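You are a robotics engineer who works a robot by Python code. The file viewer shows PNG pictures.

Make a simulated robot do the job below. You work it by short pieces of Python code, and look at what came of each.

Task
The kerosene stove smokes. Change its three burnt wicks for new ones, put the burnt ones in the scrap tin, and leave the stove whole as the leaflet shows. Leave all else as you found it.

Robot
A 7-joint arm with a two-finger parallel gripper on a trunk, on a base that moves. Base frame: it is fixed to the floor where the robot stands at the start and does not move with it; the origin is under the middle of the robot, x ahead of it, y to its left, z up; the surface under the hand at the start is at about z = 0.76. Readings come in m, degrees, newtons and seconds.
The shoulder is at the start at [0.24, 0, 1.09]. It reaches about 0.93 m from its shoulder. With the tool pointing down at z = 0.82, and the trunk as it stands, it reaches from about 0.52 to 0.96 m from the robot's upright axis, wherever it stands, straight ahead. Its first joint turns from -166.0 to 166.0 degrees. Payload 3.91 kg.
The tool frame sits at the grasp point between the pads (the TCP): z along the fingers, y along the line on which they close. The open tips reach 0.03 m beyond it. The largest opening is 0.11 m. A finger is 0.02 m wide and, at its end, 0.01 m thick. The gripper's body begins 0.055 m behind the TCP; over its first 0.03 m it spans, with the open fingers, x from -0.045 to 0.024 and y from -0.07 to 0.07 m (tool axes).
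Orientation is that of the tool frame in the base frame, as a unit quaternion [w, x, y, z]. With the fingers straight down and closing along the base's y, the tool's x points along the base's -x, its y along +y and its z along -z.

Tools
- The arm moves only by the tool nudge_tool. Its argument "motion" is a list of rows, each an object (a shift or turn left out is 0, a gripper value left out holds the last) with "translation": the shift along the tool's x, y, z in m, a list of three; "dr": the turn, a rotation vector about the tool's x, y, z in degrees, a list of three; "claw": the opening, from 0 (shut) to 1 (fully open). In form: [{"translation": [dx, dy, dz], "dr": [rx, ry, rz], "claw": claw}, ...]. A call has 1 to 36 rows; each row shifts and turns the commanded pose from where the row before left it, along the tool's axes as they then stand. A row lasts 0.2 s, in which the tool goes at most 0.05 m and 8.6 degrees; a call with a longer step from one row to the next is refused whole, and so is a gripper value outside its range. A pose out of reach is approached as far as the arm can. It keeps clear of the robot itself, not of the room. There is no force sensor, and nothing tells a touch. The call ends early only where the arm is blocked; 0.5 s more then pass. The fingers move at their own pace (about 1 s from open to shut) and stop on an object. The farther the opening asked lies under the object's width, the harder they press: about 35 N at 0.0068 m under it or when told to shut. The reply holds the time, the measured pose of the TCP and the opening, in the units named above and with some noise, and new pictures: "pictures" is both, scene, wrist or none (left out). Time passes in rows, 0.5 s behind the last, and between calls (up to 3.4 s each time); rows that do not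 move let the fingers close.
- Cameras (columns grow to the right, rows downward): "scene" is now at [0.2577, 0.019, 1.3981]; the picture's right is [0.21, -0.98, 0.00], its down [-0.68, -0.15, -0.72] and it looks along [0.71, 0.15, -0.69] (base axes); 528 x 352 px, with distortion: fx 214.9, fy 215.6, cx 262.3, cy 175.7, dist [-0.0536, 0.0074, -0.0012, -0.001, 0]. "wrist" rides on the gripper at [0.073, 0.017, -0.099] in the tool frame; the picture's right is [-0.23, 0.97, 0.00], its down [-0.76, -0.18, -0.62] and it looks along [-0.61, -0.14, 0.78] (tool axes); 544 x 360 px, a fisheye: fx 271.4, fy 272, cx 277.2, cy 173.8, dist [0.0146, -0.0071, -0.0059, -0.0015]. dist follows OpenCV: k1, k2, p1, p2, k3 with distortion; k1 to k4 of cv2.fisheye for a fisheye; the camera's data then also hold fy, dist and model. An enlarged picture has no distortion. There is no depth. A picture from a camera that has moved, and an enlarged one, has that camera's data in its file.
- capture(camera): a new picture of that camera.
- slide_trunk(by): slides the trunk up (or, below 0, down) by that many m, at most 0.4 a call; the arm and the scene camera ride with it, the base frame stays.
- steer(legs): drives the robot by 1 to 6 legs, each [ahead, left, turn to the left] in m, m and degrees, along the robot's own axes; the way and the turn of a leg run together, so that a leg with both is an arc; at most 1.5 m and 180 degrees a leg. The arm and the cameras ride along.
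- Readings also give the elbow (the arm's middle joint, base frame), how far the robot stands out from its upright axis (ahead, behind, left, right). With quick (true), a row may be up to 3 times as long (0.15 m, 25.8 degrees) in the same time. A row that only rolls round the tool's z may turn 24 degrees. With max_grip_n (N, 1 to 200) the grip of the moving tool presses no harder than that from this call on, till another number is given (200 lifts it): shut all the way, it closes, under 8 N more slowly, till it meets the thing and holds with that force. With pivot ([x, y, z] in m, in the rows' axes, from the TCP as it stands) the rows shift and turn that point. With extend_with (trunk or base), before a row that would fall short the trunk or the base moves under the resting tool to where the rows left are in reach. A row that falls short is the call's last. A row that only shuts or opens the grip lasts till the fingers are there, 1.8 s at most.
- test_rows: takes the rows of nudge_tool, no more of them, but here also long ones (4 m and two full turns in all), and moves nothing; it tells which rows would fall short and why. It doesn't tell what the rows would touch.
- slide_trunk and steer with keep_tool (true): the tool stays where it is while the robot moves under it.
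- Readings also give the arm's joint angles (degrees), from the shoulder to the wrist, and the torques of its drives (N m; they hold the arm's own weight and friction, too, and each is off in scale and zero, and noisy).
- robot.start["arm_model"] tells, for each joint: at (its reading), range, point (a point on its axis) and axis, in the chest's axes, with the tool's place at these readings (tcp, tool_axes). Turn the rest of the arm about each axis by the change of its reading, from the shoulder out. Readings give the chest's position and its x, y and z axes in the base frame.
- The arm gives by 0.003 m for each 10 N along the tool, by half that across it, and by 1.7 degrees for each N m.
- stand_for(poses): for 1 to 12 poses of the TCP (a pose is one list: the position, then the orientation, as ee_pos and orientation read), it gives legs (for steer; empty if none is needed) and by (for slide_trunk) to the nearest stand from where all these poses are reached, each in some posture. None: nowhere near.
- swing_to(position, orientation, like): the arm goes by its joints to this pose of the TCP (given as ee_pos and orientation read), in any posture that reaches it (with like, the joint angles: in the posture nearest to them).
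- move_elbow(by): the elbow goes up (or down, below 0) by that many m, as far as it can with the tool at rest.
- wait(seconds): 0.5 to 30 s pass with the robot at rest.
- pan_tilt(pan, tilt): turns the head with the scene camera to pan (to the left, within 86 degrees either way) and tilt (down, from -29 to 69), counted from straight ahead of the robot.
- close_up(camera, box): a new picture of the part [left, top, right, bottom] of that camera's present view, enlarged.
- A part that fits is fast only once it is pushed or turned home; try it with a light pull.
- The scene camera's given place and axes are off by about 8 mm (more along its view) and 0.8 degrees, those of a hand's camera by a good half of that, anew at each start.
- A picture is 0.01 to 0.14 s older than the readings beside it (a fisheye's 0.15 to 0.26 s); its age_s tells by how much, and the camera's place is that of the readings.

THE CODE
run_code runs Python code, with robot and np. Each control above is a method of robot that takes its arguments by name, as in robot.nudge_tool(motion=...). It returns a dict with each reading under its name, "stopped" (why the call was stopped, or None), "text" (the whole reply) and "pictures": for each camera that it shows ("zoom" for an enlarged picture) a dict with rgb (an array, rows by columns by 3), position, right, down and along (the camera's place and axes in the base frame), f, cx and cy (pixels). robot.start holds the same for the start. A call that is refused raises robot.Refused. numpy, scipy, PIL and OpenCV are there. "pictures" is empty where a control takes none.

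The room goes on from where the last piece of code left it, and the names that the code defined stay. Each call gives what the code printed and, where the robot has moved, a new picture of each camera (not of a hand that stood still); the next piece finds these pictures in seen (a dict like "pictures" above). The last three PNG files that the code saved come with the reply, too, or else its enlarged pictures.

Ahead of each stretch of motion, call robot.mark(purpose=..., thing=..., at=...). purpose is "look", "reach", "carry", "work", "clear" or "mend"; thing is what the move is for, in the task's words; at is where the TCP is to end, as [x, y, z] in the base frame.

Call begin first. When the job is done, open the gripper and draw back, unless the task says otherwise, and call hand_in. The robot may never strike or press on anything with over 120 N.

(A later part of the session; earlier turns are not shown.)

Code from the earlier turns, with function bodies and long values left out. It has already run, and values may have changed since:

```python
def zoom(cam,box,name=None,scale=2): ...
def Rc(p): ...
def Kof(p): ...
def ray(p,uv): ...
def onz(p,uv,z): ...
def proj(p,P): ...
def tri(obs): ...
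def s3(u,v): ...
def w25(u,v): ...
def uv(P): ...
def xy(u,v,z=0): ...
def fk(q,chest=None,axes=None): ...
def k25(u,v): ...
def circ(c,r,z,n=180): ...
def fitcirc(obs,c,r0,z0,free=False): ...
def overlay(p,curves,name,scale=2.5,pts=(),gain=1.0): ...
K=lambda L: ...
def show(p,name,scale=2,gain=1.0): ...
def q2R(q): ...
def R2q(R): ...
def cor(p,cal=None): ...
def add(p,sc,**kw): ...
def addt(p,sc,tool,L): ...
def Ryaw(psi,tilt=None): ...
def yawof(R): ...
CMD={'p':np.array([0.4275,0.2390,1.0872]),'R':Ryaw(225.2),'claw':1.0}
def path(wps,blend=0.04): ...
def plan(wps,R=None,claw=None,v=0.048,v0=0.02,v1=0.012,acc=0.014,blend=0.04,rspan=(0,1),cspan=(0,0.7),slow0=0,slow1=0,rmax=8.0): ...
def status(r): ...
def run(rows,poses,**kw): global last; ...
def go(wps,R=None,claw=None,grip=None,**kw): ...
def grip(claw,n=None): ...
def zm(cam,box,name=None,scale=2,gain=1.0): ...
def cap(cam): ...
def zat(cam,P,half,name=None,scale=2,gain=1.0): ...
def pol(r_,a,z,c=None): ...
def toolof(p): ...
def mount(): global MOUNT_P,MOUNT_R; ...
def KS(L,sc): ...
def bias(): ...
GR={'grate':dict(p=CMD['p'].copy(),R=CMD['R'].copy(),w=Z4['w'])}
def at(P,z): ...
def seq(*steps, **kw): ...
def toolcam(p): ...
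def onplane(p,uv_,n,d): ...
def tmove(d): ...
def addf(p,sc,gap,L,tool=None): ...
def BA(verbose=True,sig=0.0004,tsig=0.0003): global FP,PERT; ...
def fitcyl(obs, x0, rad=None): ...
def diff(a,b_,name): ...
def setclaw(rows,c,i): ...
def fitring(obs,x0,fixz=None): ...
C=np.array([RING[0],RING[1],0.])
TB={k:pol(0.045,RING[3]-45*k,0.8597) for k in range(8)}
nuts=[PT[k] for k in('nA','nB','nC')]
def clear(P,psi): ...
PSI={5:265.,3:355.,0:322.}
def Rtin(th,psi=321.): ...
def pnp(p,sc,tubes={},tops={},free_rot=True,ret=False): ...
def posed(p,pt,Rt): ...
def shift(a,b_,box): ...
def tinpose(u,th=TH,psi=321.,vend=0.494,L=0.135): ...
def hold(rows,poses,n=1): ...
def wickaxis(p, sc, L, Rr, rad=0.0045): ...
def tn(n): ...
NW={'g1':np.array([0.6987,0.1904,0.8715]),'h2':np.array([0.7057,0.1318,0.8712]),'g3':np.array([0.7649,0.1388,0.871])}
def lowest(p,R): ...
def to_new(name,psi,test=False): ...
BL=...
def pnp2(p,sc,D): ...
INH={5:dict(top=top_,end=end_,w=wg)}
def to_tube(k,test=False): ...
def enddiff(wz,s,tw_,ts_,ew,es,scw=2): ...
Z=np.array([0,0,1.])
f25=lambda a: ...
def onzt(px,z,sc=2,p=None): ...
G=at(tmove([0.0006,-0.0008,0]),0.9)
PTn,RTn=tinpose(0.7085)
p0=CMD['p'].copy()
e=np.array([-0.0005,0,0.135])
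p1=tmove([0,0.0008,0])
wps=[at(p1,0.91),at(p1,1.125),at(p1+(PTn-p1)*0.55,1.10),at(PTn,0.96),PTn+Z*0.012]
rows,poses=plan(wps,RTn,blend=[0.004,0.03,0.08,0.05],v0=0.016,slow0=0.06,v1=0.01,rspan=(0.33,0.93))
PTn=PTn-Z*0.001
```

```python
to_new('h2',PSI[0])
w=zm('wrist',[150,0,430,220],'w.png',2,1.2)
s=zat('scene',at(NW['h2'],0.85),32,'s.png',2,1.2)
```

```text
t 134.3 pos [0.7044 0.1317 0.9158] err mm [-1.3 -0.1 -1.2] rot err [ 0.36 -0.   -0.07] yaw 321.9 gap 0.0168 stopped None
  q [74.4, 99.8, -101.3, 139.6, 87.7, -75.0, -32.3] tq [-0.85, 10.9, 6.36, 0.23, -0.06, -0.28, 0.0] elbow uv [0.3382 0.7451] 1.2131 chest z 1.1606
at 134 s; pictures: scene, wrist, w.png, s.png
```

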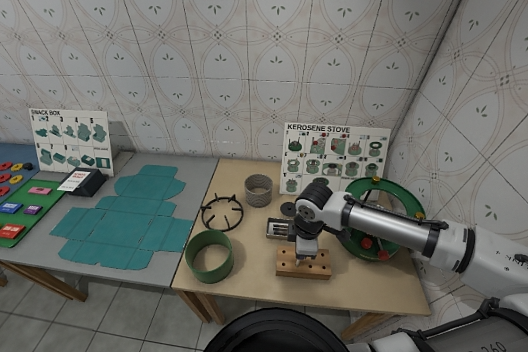

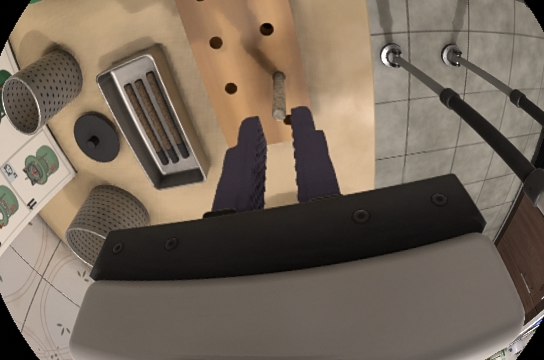

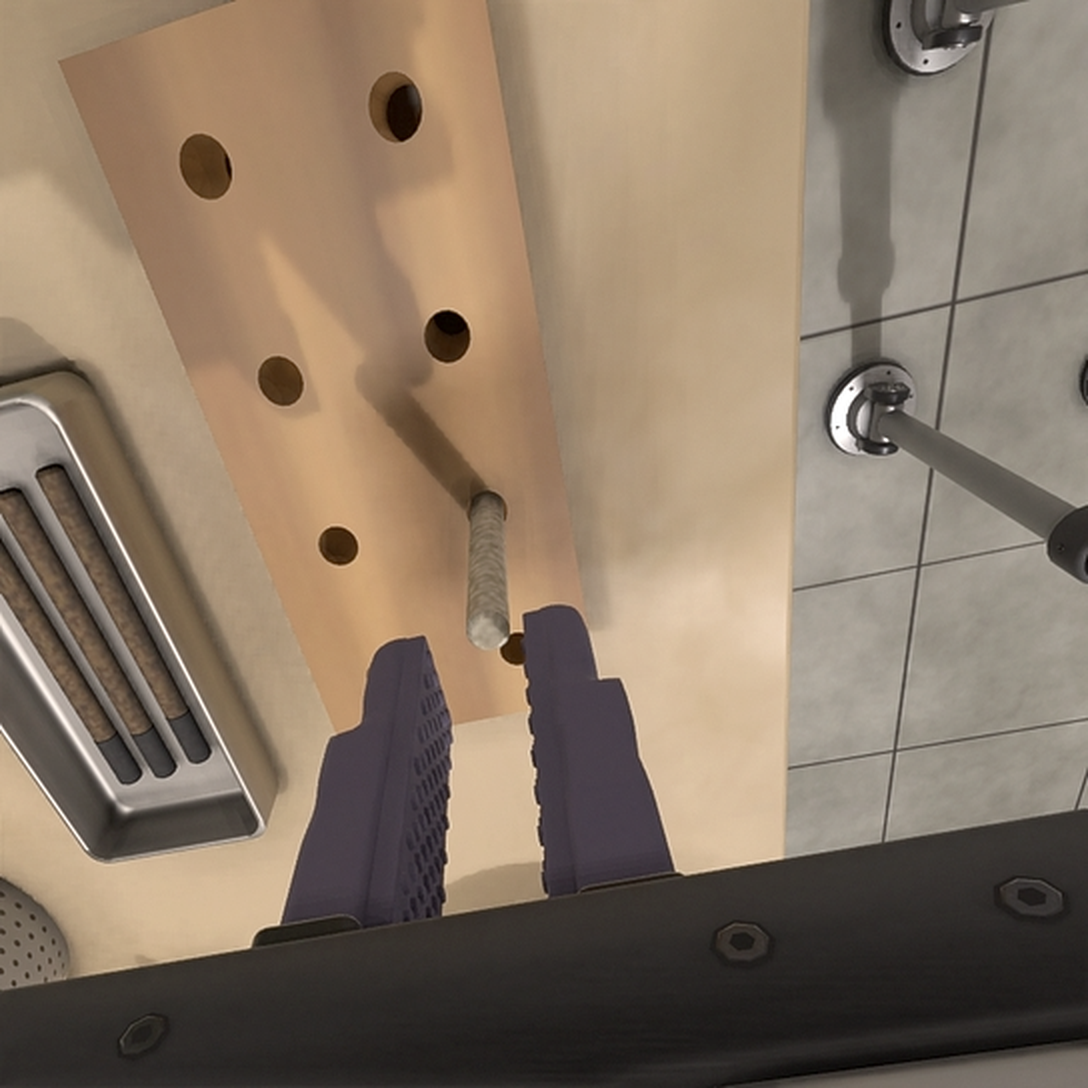

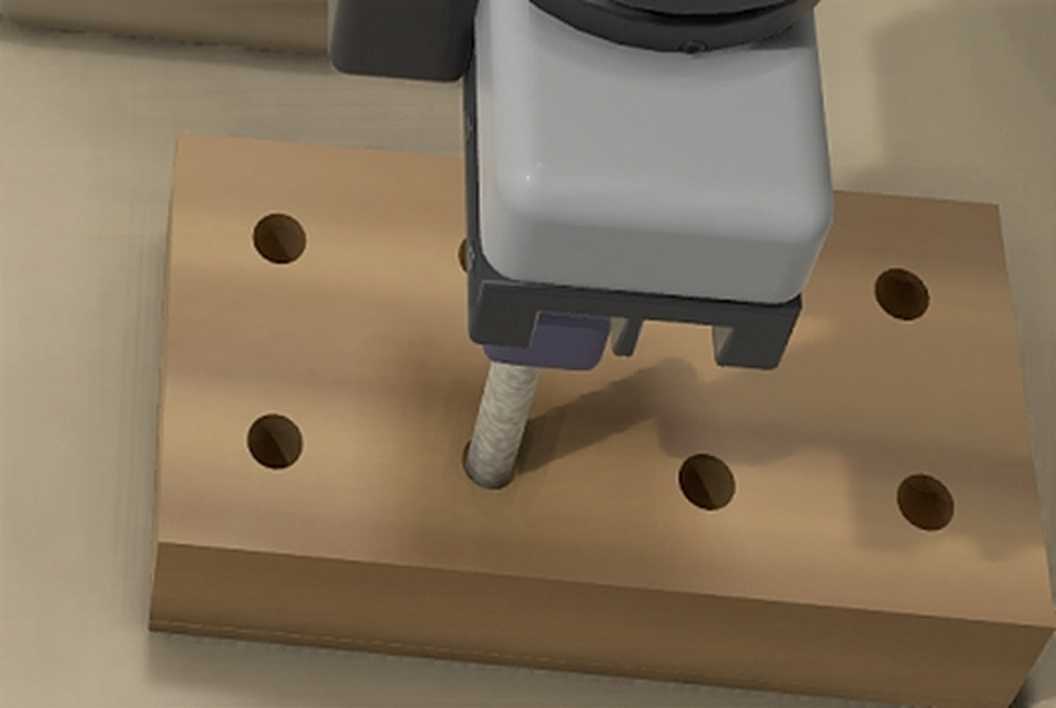

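```python
pp,RR=pnp2(w,2,{'g4':(205,166),'h4':(395,106),'g3':(281,381),'h3':(447,336),'g2':(338,545),'h2':(487,510),'h1':(516,648),'wh2':(488,630)})
d=RR.T@(BL['wh2']-pp);print('wick in tool mm',d*1000,onzt((488,630),d[2])*1000)
d2=onzt((488,630),d[2]);dd=(d+d2)/2
assert abs(dd[0])<0.004 and abs(dd[1])<0.004 and abs(d[2]-0.046)<0.003
G=tmove([dd[0]*0.8,dd[1]-0.0002,d[2]-0.025])
print(G)
seq(('go',[at(G,0.909),G],None,None,dict(v0=0.01,v1=0.005,blend=0.005)),('hold',1))
grip(0,25)
w=zm('wrist',[190,0,390,180],'w.png',2,1.3)
```

```text
pnp tool [0.7055 0.1328 0.9189] -cmd [-0.18  1.01  1.91] -camtool [1.69 0.88 1.15] drot [0.04 0.08 0.21] res [0.05 0.26 0.31 0.07 0.11 0.23 0.45 0.07]
wick in tool mm [ 1.2581  0.9639 47.599 ] [ 1.1812  0.9575 47.599 ]
[0.706  0.1306 0.8944]
t 135.3 pos [0.7067 0.1325 0.8931] err mm [ 0.7  1.9 -1.3] rot err [0.25 0.03 0.08] yaw 322.1 gap 0.0168 stopped None
  q [73.5, 97.9, -104.9, 139.0, 83.9, -74.1, -31.5] tq [-0.09, 11.28, 6.62, 0.42, 0.01, -0.16, -0.12] elbow uv [0.34   0.7425] 1.1993 chest z 1.1606
t 136.9 pos [0.7068 0.1325 0.8932] err mm [ 0.8  1.9 -1.2] rot err [ 0.25  0.03 -0.07] yaw 321.9 gap 0.0078 stopped None
  q [73.5, 97.9, -104.9, 139.0, 83.9, -74.1, -31.5] tq [-0.4, 11.12, 6.44, 0.62, -0.03, -0.24, -0.05] elbow uv [0.343  0.7446] 1.2008 chest z 1.1606
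at 137 s; pictures: scene, wrist, w.png
```

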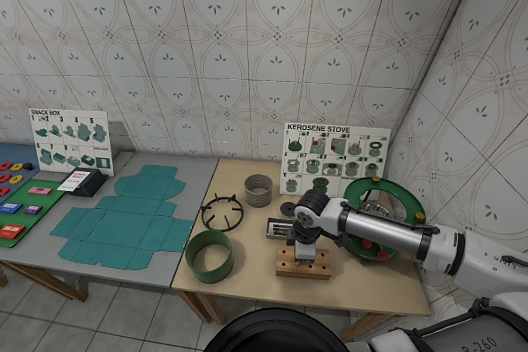

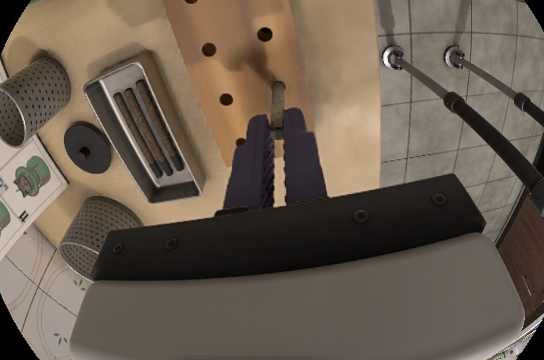

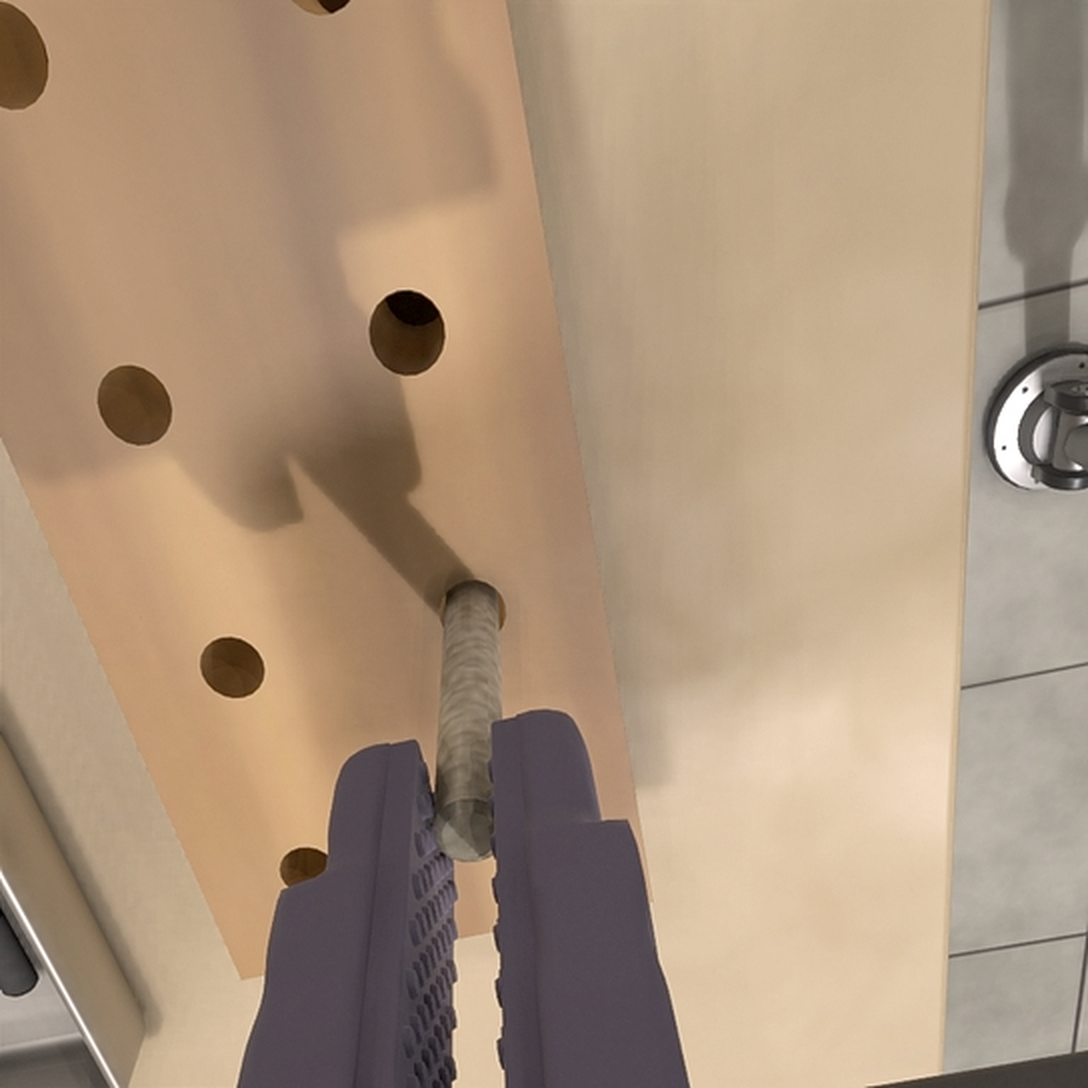

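```python
pp,RR=pnp2(w,2,{'g3':(135,405),'h3':(407,333),'g2':(232,667),'h2':(473,611),'g1':(305,869)})
ztop=(RR.T@(BL['wh2']-pp))[2]
top=onzt((466,832),ztop)
hole=RR.T@(BL['h2']-pp);print('top',top*1000,'hole',hole*1000)
end=top+(hole-top)/np.linalg.norm(hole-top)*0.110;print('end',end*1000)
end[1]=0.0005
INH[0]=dict(top=top,end=end,w=w)
to_tube(0,test=True)
```

```text
pnp tool [0.7053 0.1327 0.8955] -cmd [-0.68  2.06  1.11] -camtool [1.64 0.52 0.85] drot [-0.04  0.03  0.23] res [0.16 0.07 0.21 0.27 0.41]
top [ 0.7419 -0.5058 24.2123] hole [ 1.2433  0.7498 94.1119]
end [  1.5308   1.4697 134.1917]
16 every row is in reach
[0.546 0.466 0.91  0.776 0.308 0.207]
[0.546 0.466 0.926 0.792 0.308 0.207]
[0.546 0.466 0.943 0.809 0.308 0.207]
[0.546 0.467 0.972 0.838 0.307 0.206]
[0.55  0.475 1.014 0.88  0.298 0.197]
[0.562 0.498 1.053 0.919 0.273 0.173]
[0.578 0.53  1.083 0.949 0.237 0.137]
[0.597 0.566 1.107 0.973 0.196 0.097]
[0.617 0.607 1.118 0.984 0.152 0.053]
[0.639 0.649 1.12  0.986 0.106 0.021]
[0.66  0.691 1.118 0.984 0.062 0.05 ]
[0.669 0.71  1.08  0.946 0.045 0.07 ]
[0.669 0.71  1.042 0.907 0.045 0.07 ]
[0.669 0.71  1.017 0.882 0.045 0.07 ]
[0.669 0.71  1.005 0.871 0.045 0.07 ]
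[0.669 0.71  1.005 0.871 0.045 0.07 ]
at 137 s; pictures: scene, wrist
```

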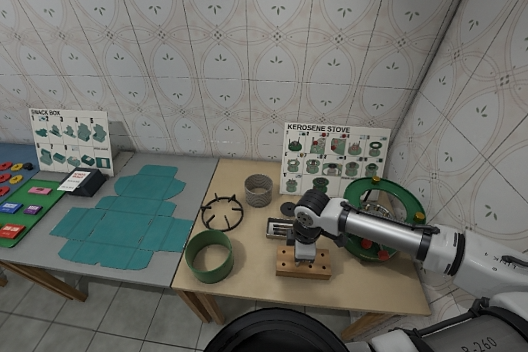

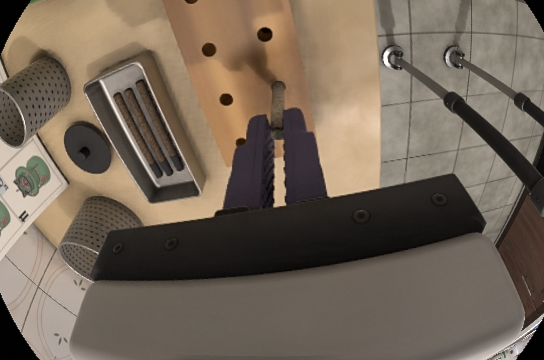

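```python
to_tube(0)
w=zat('wrist',at(TB[0],0.865),46,'w.png',2,1.4)
w2=zm('wrist',[180,0,340,130],'w2.png',2,1.3)
s=zat('scene',at(TB[0],0.91),30,'s.png',2,1.3)
```

```text
t 140.3 pos [0.9742 0.0762 1.0037] err mm [ 1.1  2.8 -1.2] rot err [ 0.22 -0.07  0.08] yaw 322.1 gap 0.0077 stopped None
  q [78.5, 97.6, -90.0, 96.4, 97.6, -89.0, -79.0] tq [-0.06, 15.19, 8.56, -1.2, -0.06, -0.14, -0.08] elbow uv [0.3104 0.754 ] 1.2089 chest z 1.1611
at 140 s; pictures: scene, wrist, w.png, w2.png, s.png
```

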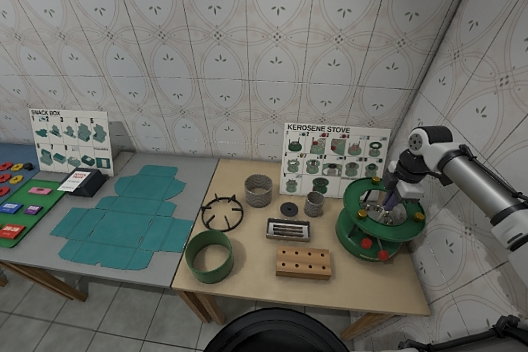

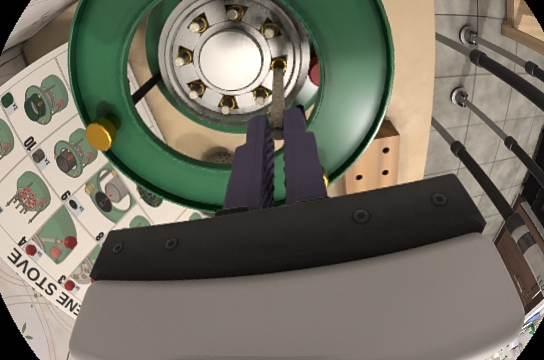

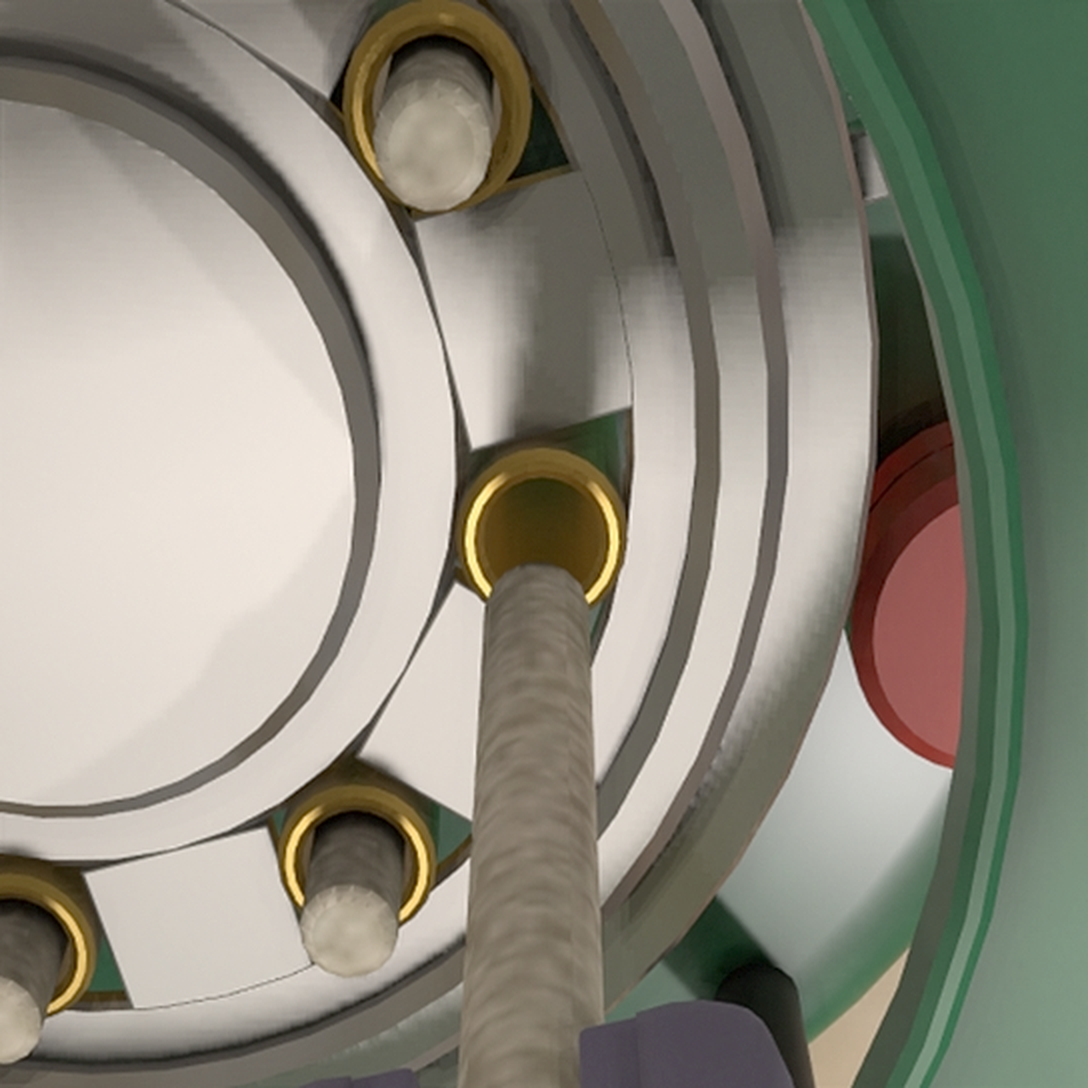

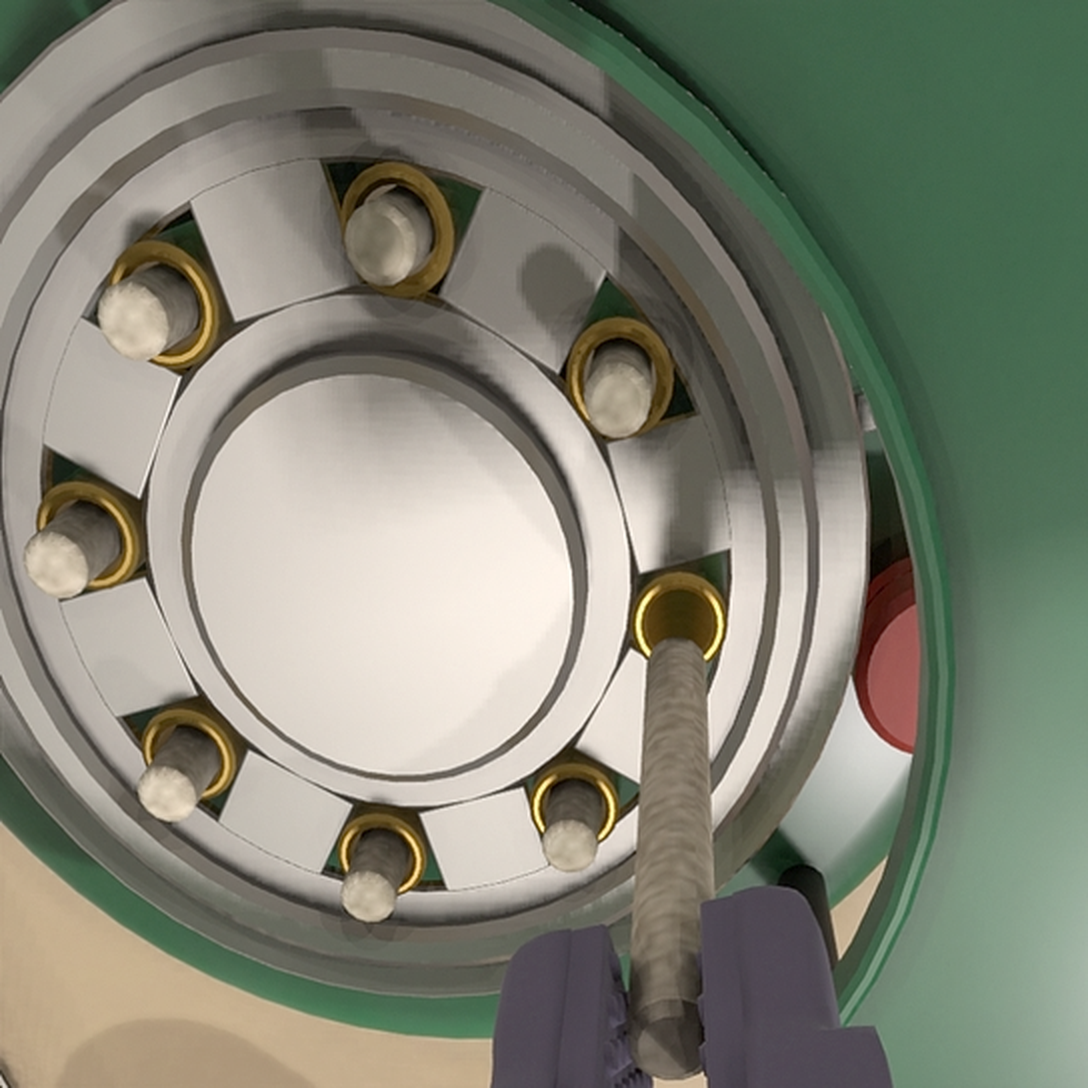

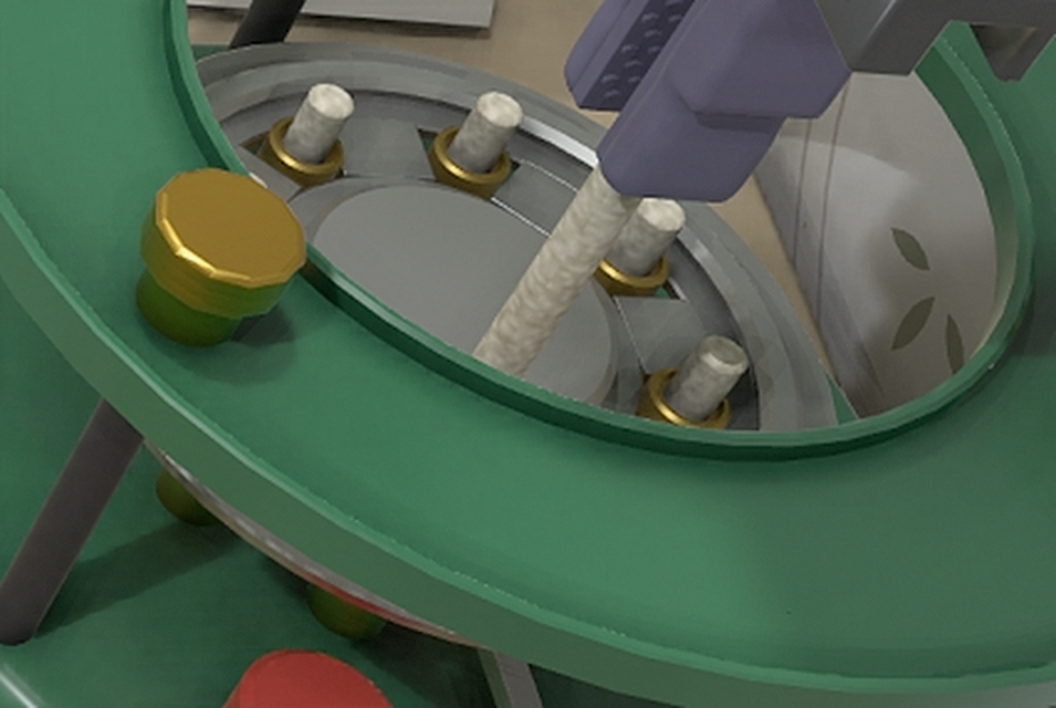

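```python
pp,RR=pnp(w2,2,{0:(680,621),7:(620,374),6:(398,229),5:(164,307),4:(89,536),3:(190,750),2:(382,853),1:(574,802)},{7:(617,403),6:(380,245),5:(131,322),4:(56,566),3:(166,794),2:(368,897),1:(571,845)})
zt=(RR.T@(TB[0]-pp))[2]
E=onzt((538,613),INH[0]['end'][2]);T=onzt((542,538),zt);print('end',E*1000,'tube',T*1000,(RR.T@(TB[0]-pp))*1000,'diff',(T-E)*1000)
```

```text
pnp tool [0.9733 0.0747 1.0066] -cmd [0.13 1.32 1.74] -camtool [-0.77  0.6   2.17] drot [ 0.3   0.32 -0.11] res [0.11 0.43 0.18 0.24 0.07 0.57 0.17 0.52 0.45 0.15 0.2  0.16 0.4  0.4  0.13]
end [  0.8072   1.0949 134.1917] tube [  3.153    2.09   146.8962] [  3.474    2.1355 146.8962] diff [ 2.3458  0.9951 12.7045]
at 140 s; pictures: none, as the robot has not moved
```

```python
a=tmove([0.0021,0.0010,0.005]);b=tmove([0.0021,0.0010,0.025])
seq(('go',[a],None,None,dict(v0=0.006,v1=0.004)),('go',[b],None,None,dict(v0=0.005,v=0.006,v1=0.006)),('hold',1))
w=zat('wrist',at(TB[0],0.868),46,'w.png',2,1.4)
```

```text
t 141.8 pos [0.9742 0.0724 0.9792] err mm [ 0.   1.1 -0.7] rot err [ 0.22 -0.07 -0.07] yaw 321.9 gap 0.0077 stopped None
  q [78.7, 95.6, -91.5, 96.9, 95.4, -87.6, -78.8] tq [-0.43, 15.15, 8.49, -0.62, -0.1, -0.16, 0.0] elbow uv [0.309  0.7527] 1.1927 chest z 1.1611
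at 142 s; pictures: scene, wrist, w.png
```

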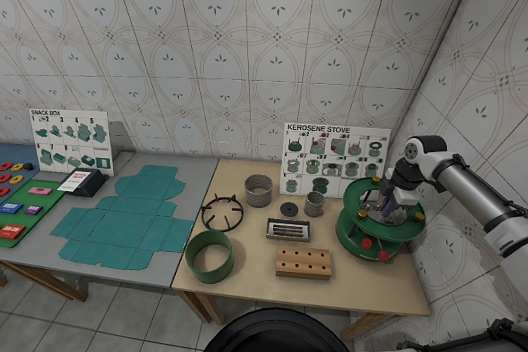

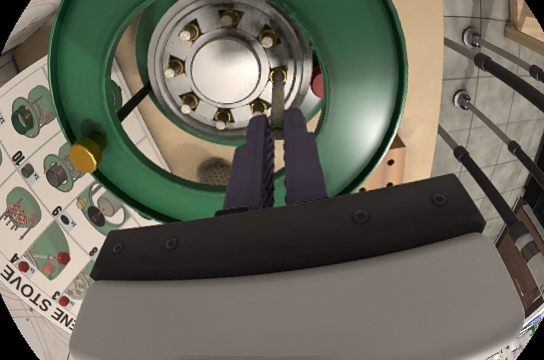

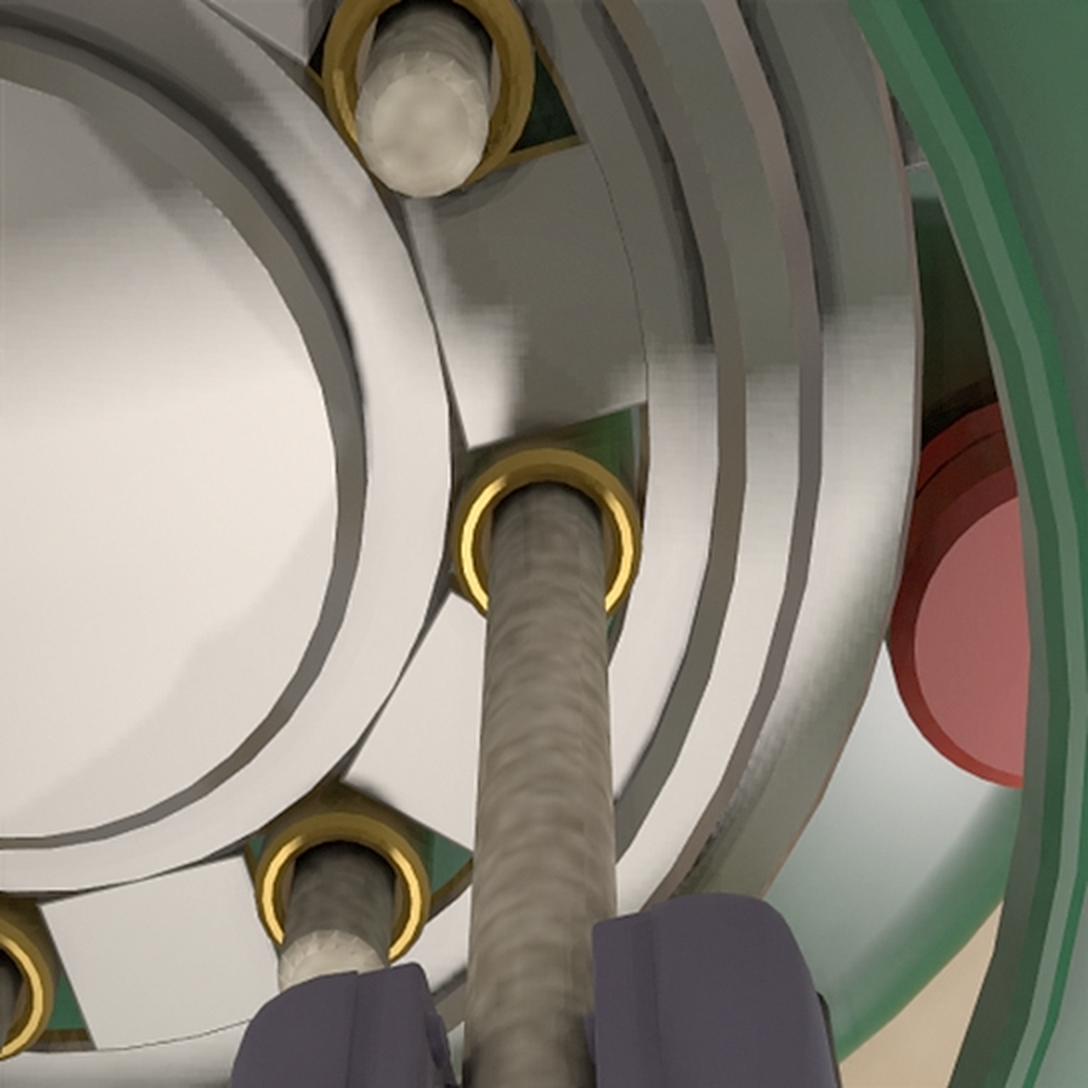

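```python
G=np.array([0.9741,0.0714,0.8984])
robot.mark(purpose='work',thing='new wick',at=[float(x) for x in G])
seq(('go',[G],None,None,dict(v0=0.01,v=0.016,v1=0.003,acc=0.004)),('hold',2))
w=zm('wrist',[170,20,350,200],'w.png',2,1.5)
print({k:{a:(np.round(b,4) if isinstance(b,np.ndarray) and b.size<4 else type(b).__name__) for a,b in v.items()} for k,v in GR.items()})
```

```text
t 143.7 pos [0.9738 0.0725 0.8991] err mm [-0.3  1.1  0.7] rot err [ 0.25  0.03 -0.07] yaw 321.9 gap 0.0077 stopped None
  q [78.1, 90.1, -98.5, 96.4, 89.2, -81.4, -78.5] tq [-0.24, 14.81, 7.61, 0.31, -0.13, -0.19, -0.04] elbow uv [0.3152 0.7536] 1.1552 chest z 1.1613
{'grate': {'p': array([1.0612, 0.1152, 0.9848]), 'R': 'ndarray', 'w': 'dict', 'park': array([0.6492, 0.485 , 0.8145]), 'wpark': 'dict'}, 'shield': {'p': array([0.9866, 0.1585, 0.9705]), 'R': 'ndarray', 'w': 'dict', 's': 'dict', 'park': array([0.4637, 0.3669, 0.872 ]), 'wpark': 'dict'}, 'osleeve': {'p': array([0.9916, 0.1443, 0.9636]), 'R': 'ndarray', 'w': 'dict', 'w0': 'dict', 's': 'dict', 'cyl': 'ndarray', 'park': array([0.751 , 0.5122, 0.8604]), 'wpark': 'dict'}, 'lid': {'p': array([1.0119, 0.0939, 0.9798]), 'R': 'ndarray', 'w': 'dict', 'w0': 'dict', 's': 'dict', 'park': array([0.8391, 0.337 , 0.8035]), 'wpark': 'dict'}, 'isleeve': {'p': array([1.0149, 0.0929, 0.9525]), 'R': 'ndarray', 'w': 'dict', 'w0': 'dict', 's': 'dict', 'park': array([0.9192, 0.285 , 0.8535]), 'wpark': 'dict'}}
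at 144 s; pictures: scene, wrist, w.png
```

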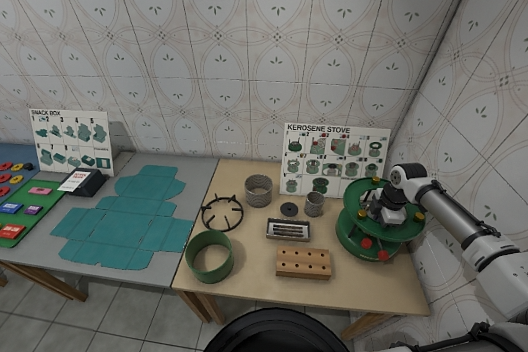

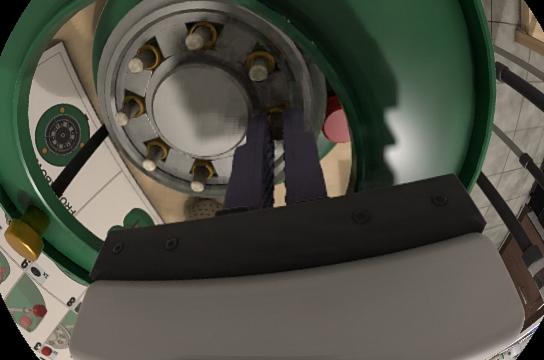

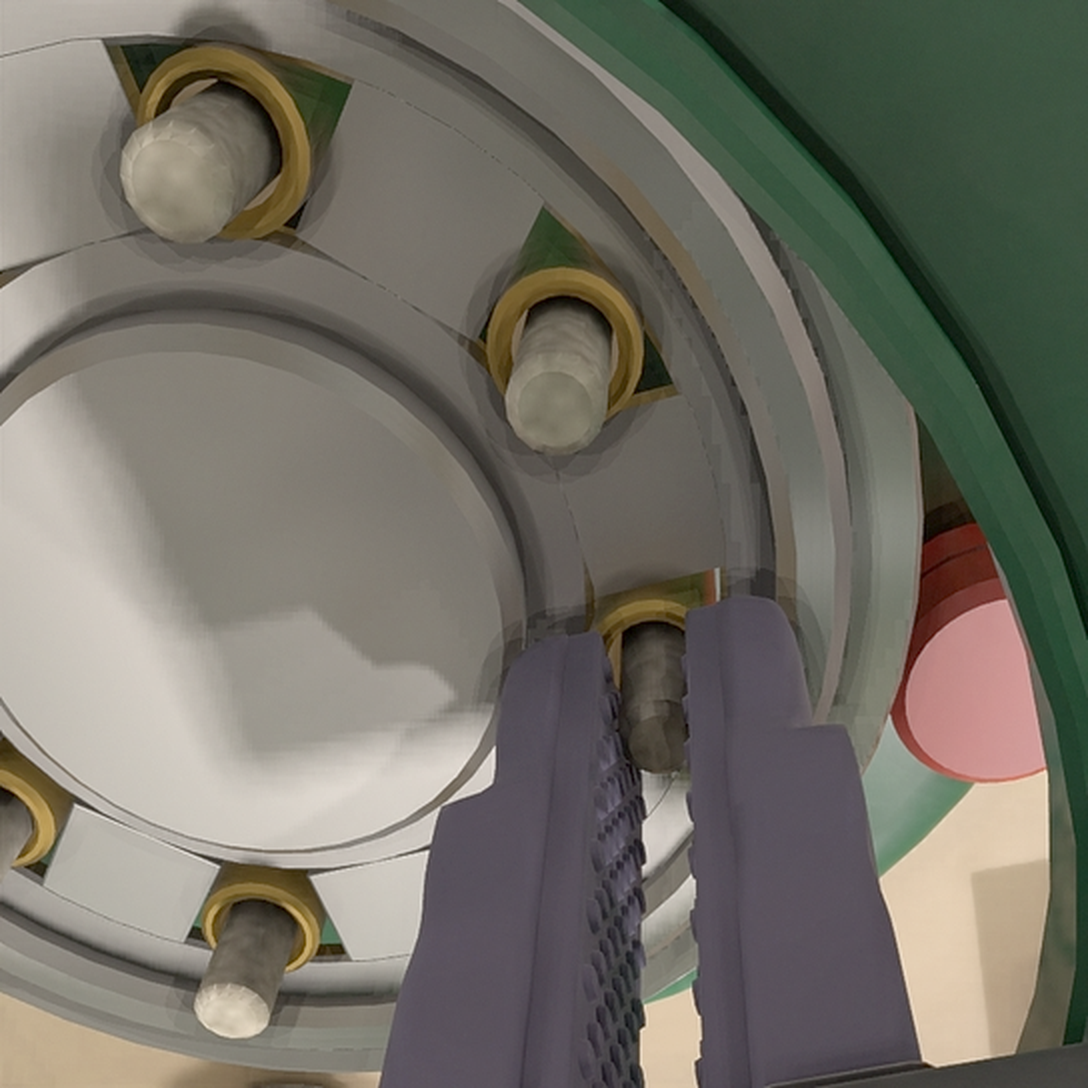

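```python
p0=CMD['p'].copy()
robot.mark(purpose='clear',thing='new wick',at=[float(x) for x in at(p0,0.985)])
seq(('claw',0.015/0.11),('hold',2),('go',[at(p0,0.985)],None,None,dict(v0=0.012,v1=0.02)),('hold',1))
w=zm('wrist',[165,0,325,140],'w.png',2,1.3)
s=zat('scene',at(C,0.87),45,'s.png',2,1.3)
```

```text
t 146.1 pos [0.9714 0.0729 0.9872] err mm [-2.7  1.5  2.2] rot err [ 0.22 -0.07 -0.07] yaw 321.9 gap 0.0146 stopped None
  q [79.0, 97.2, -91.5, 97.3, 96.9, -87.4, -78.8] tq [-0.11, 14.91, 8.43, -0.57, -0.06, -0.21, -0.06] elbow uv [0.3077 0.7518] 1.2005 chest z 1.1594
at 146 s; pictures: scene, wrist, w.png, s.png
```

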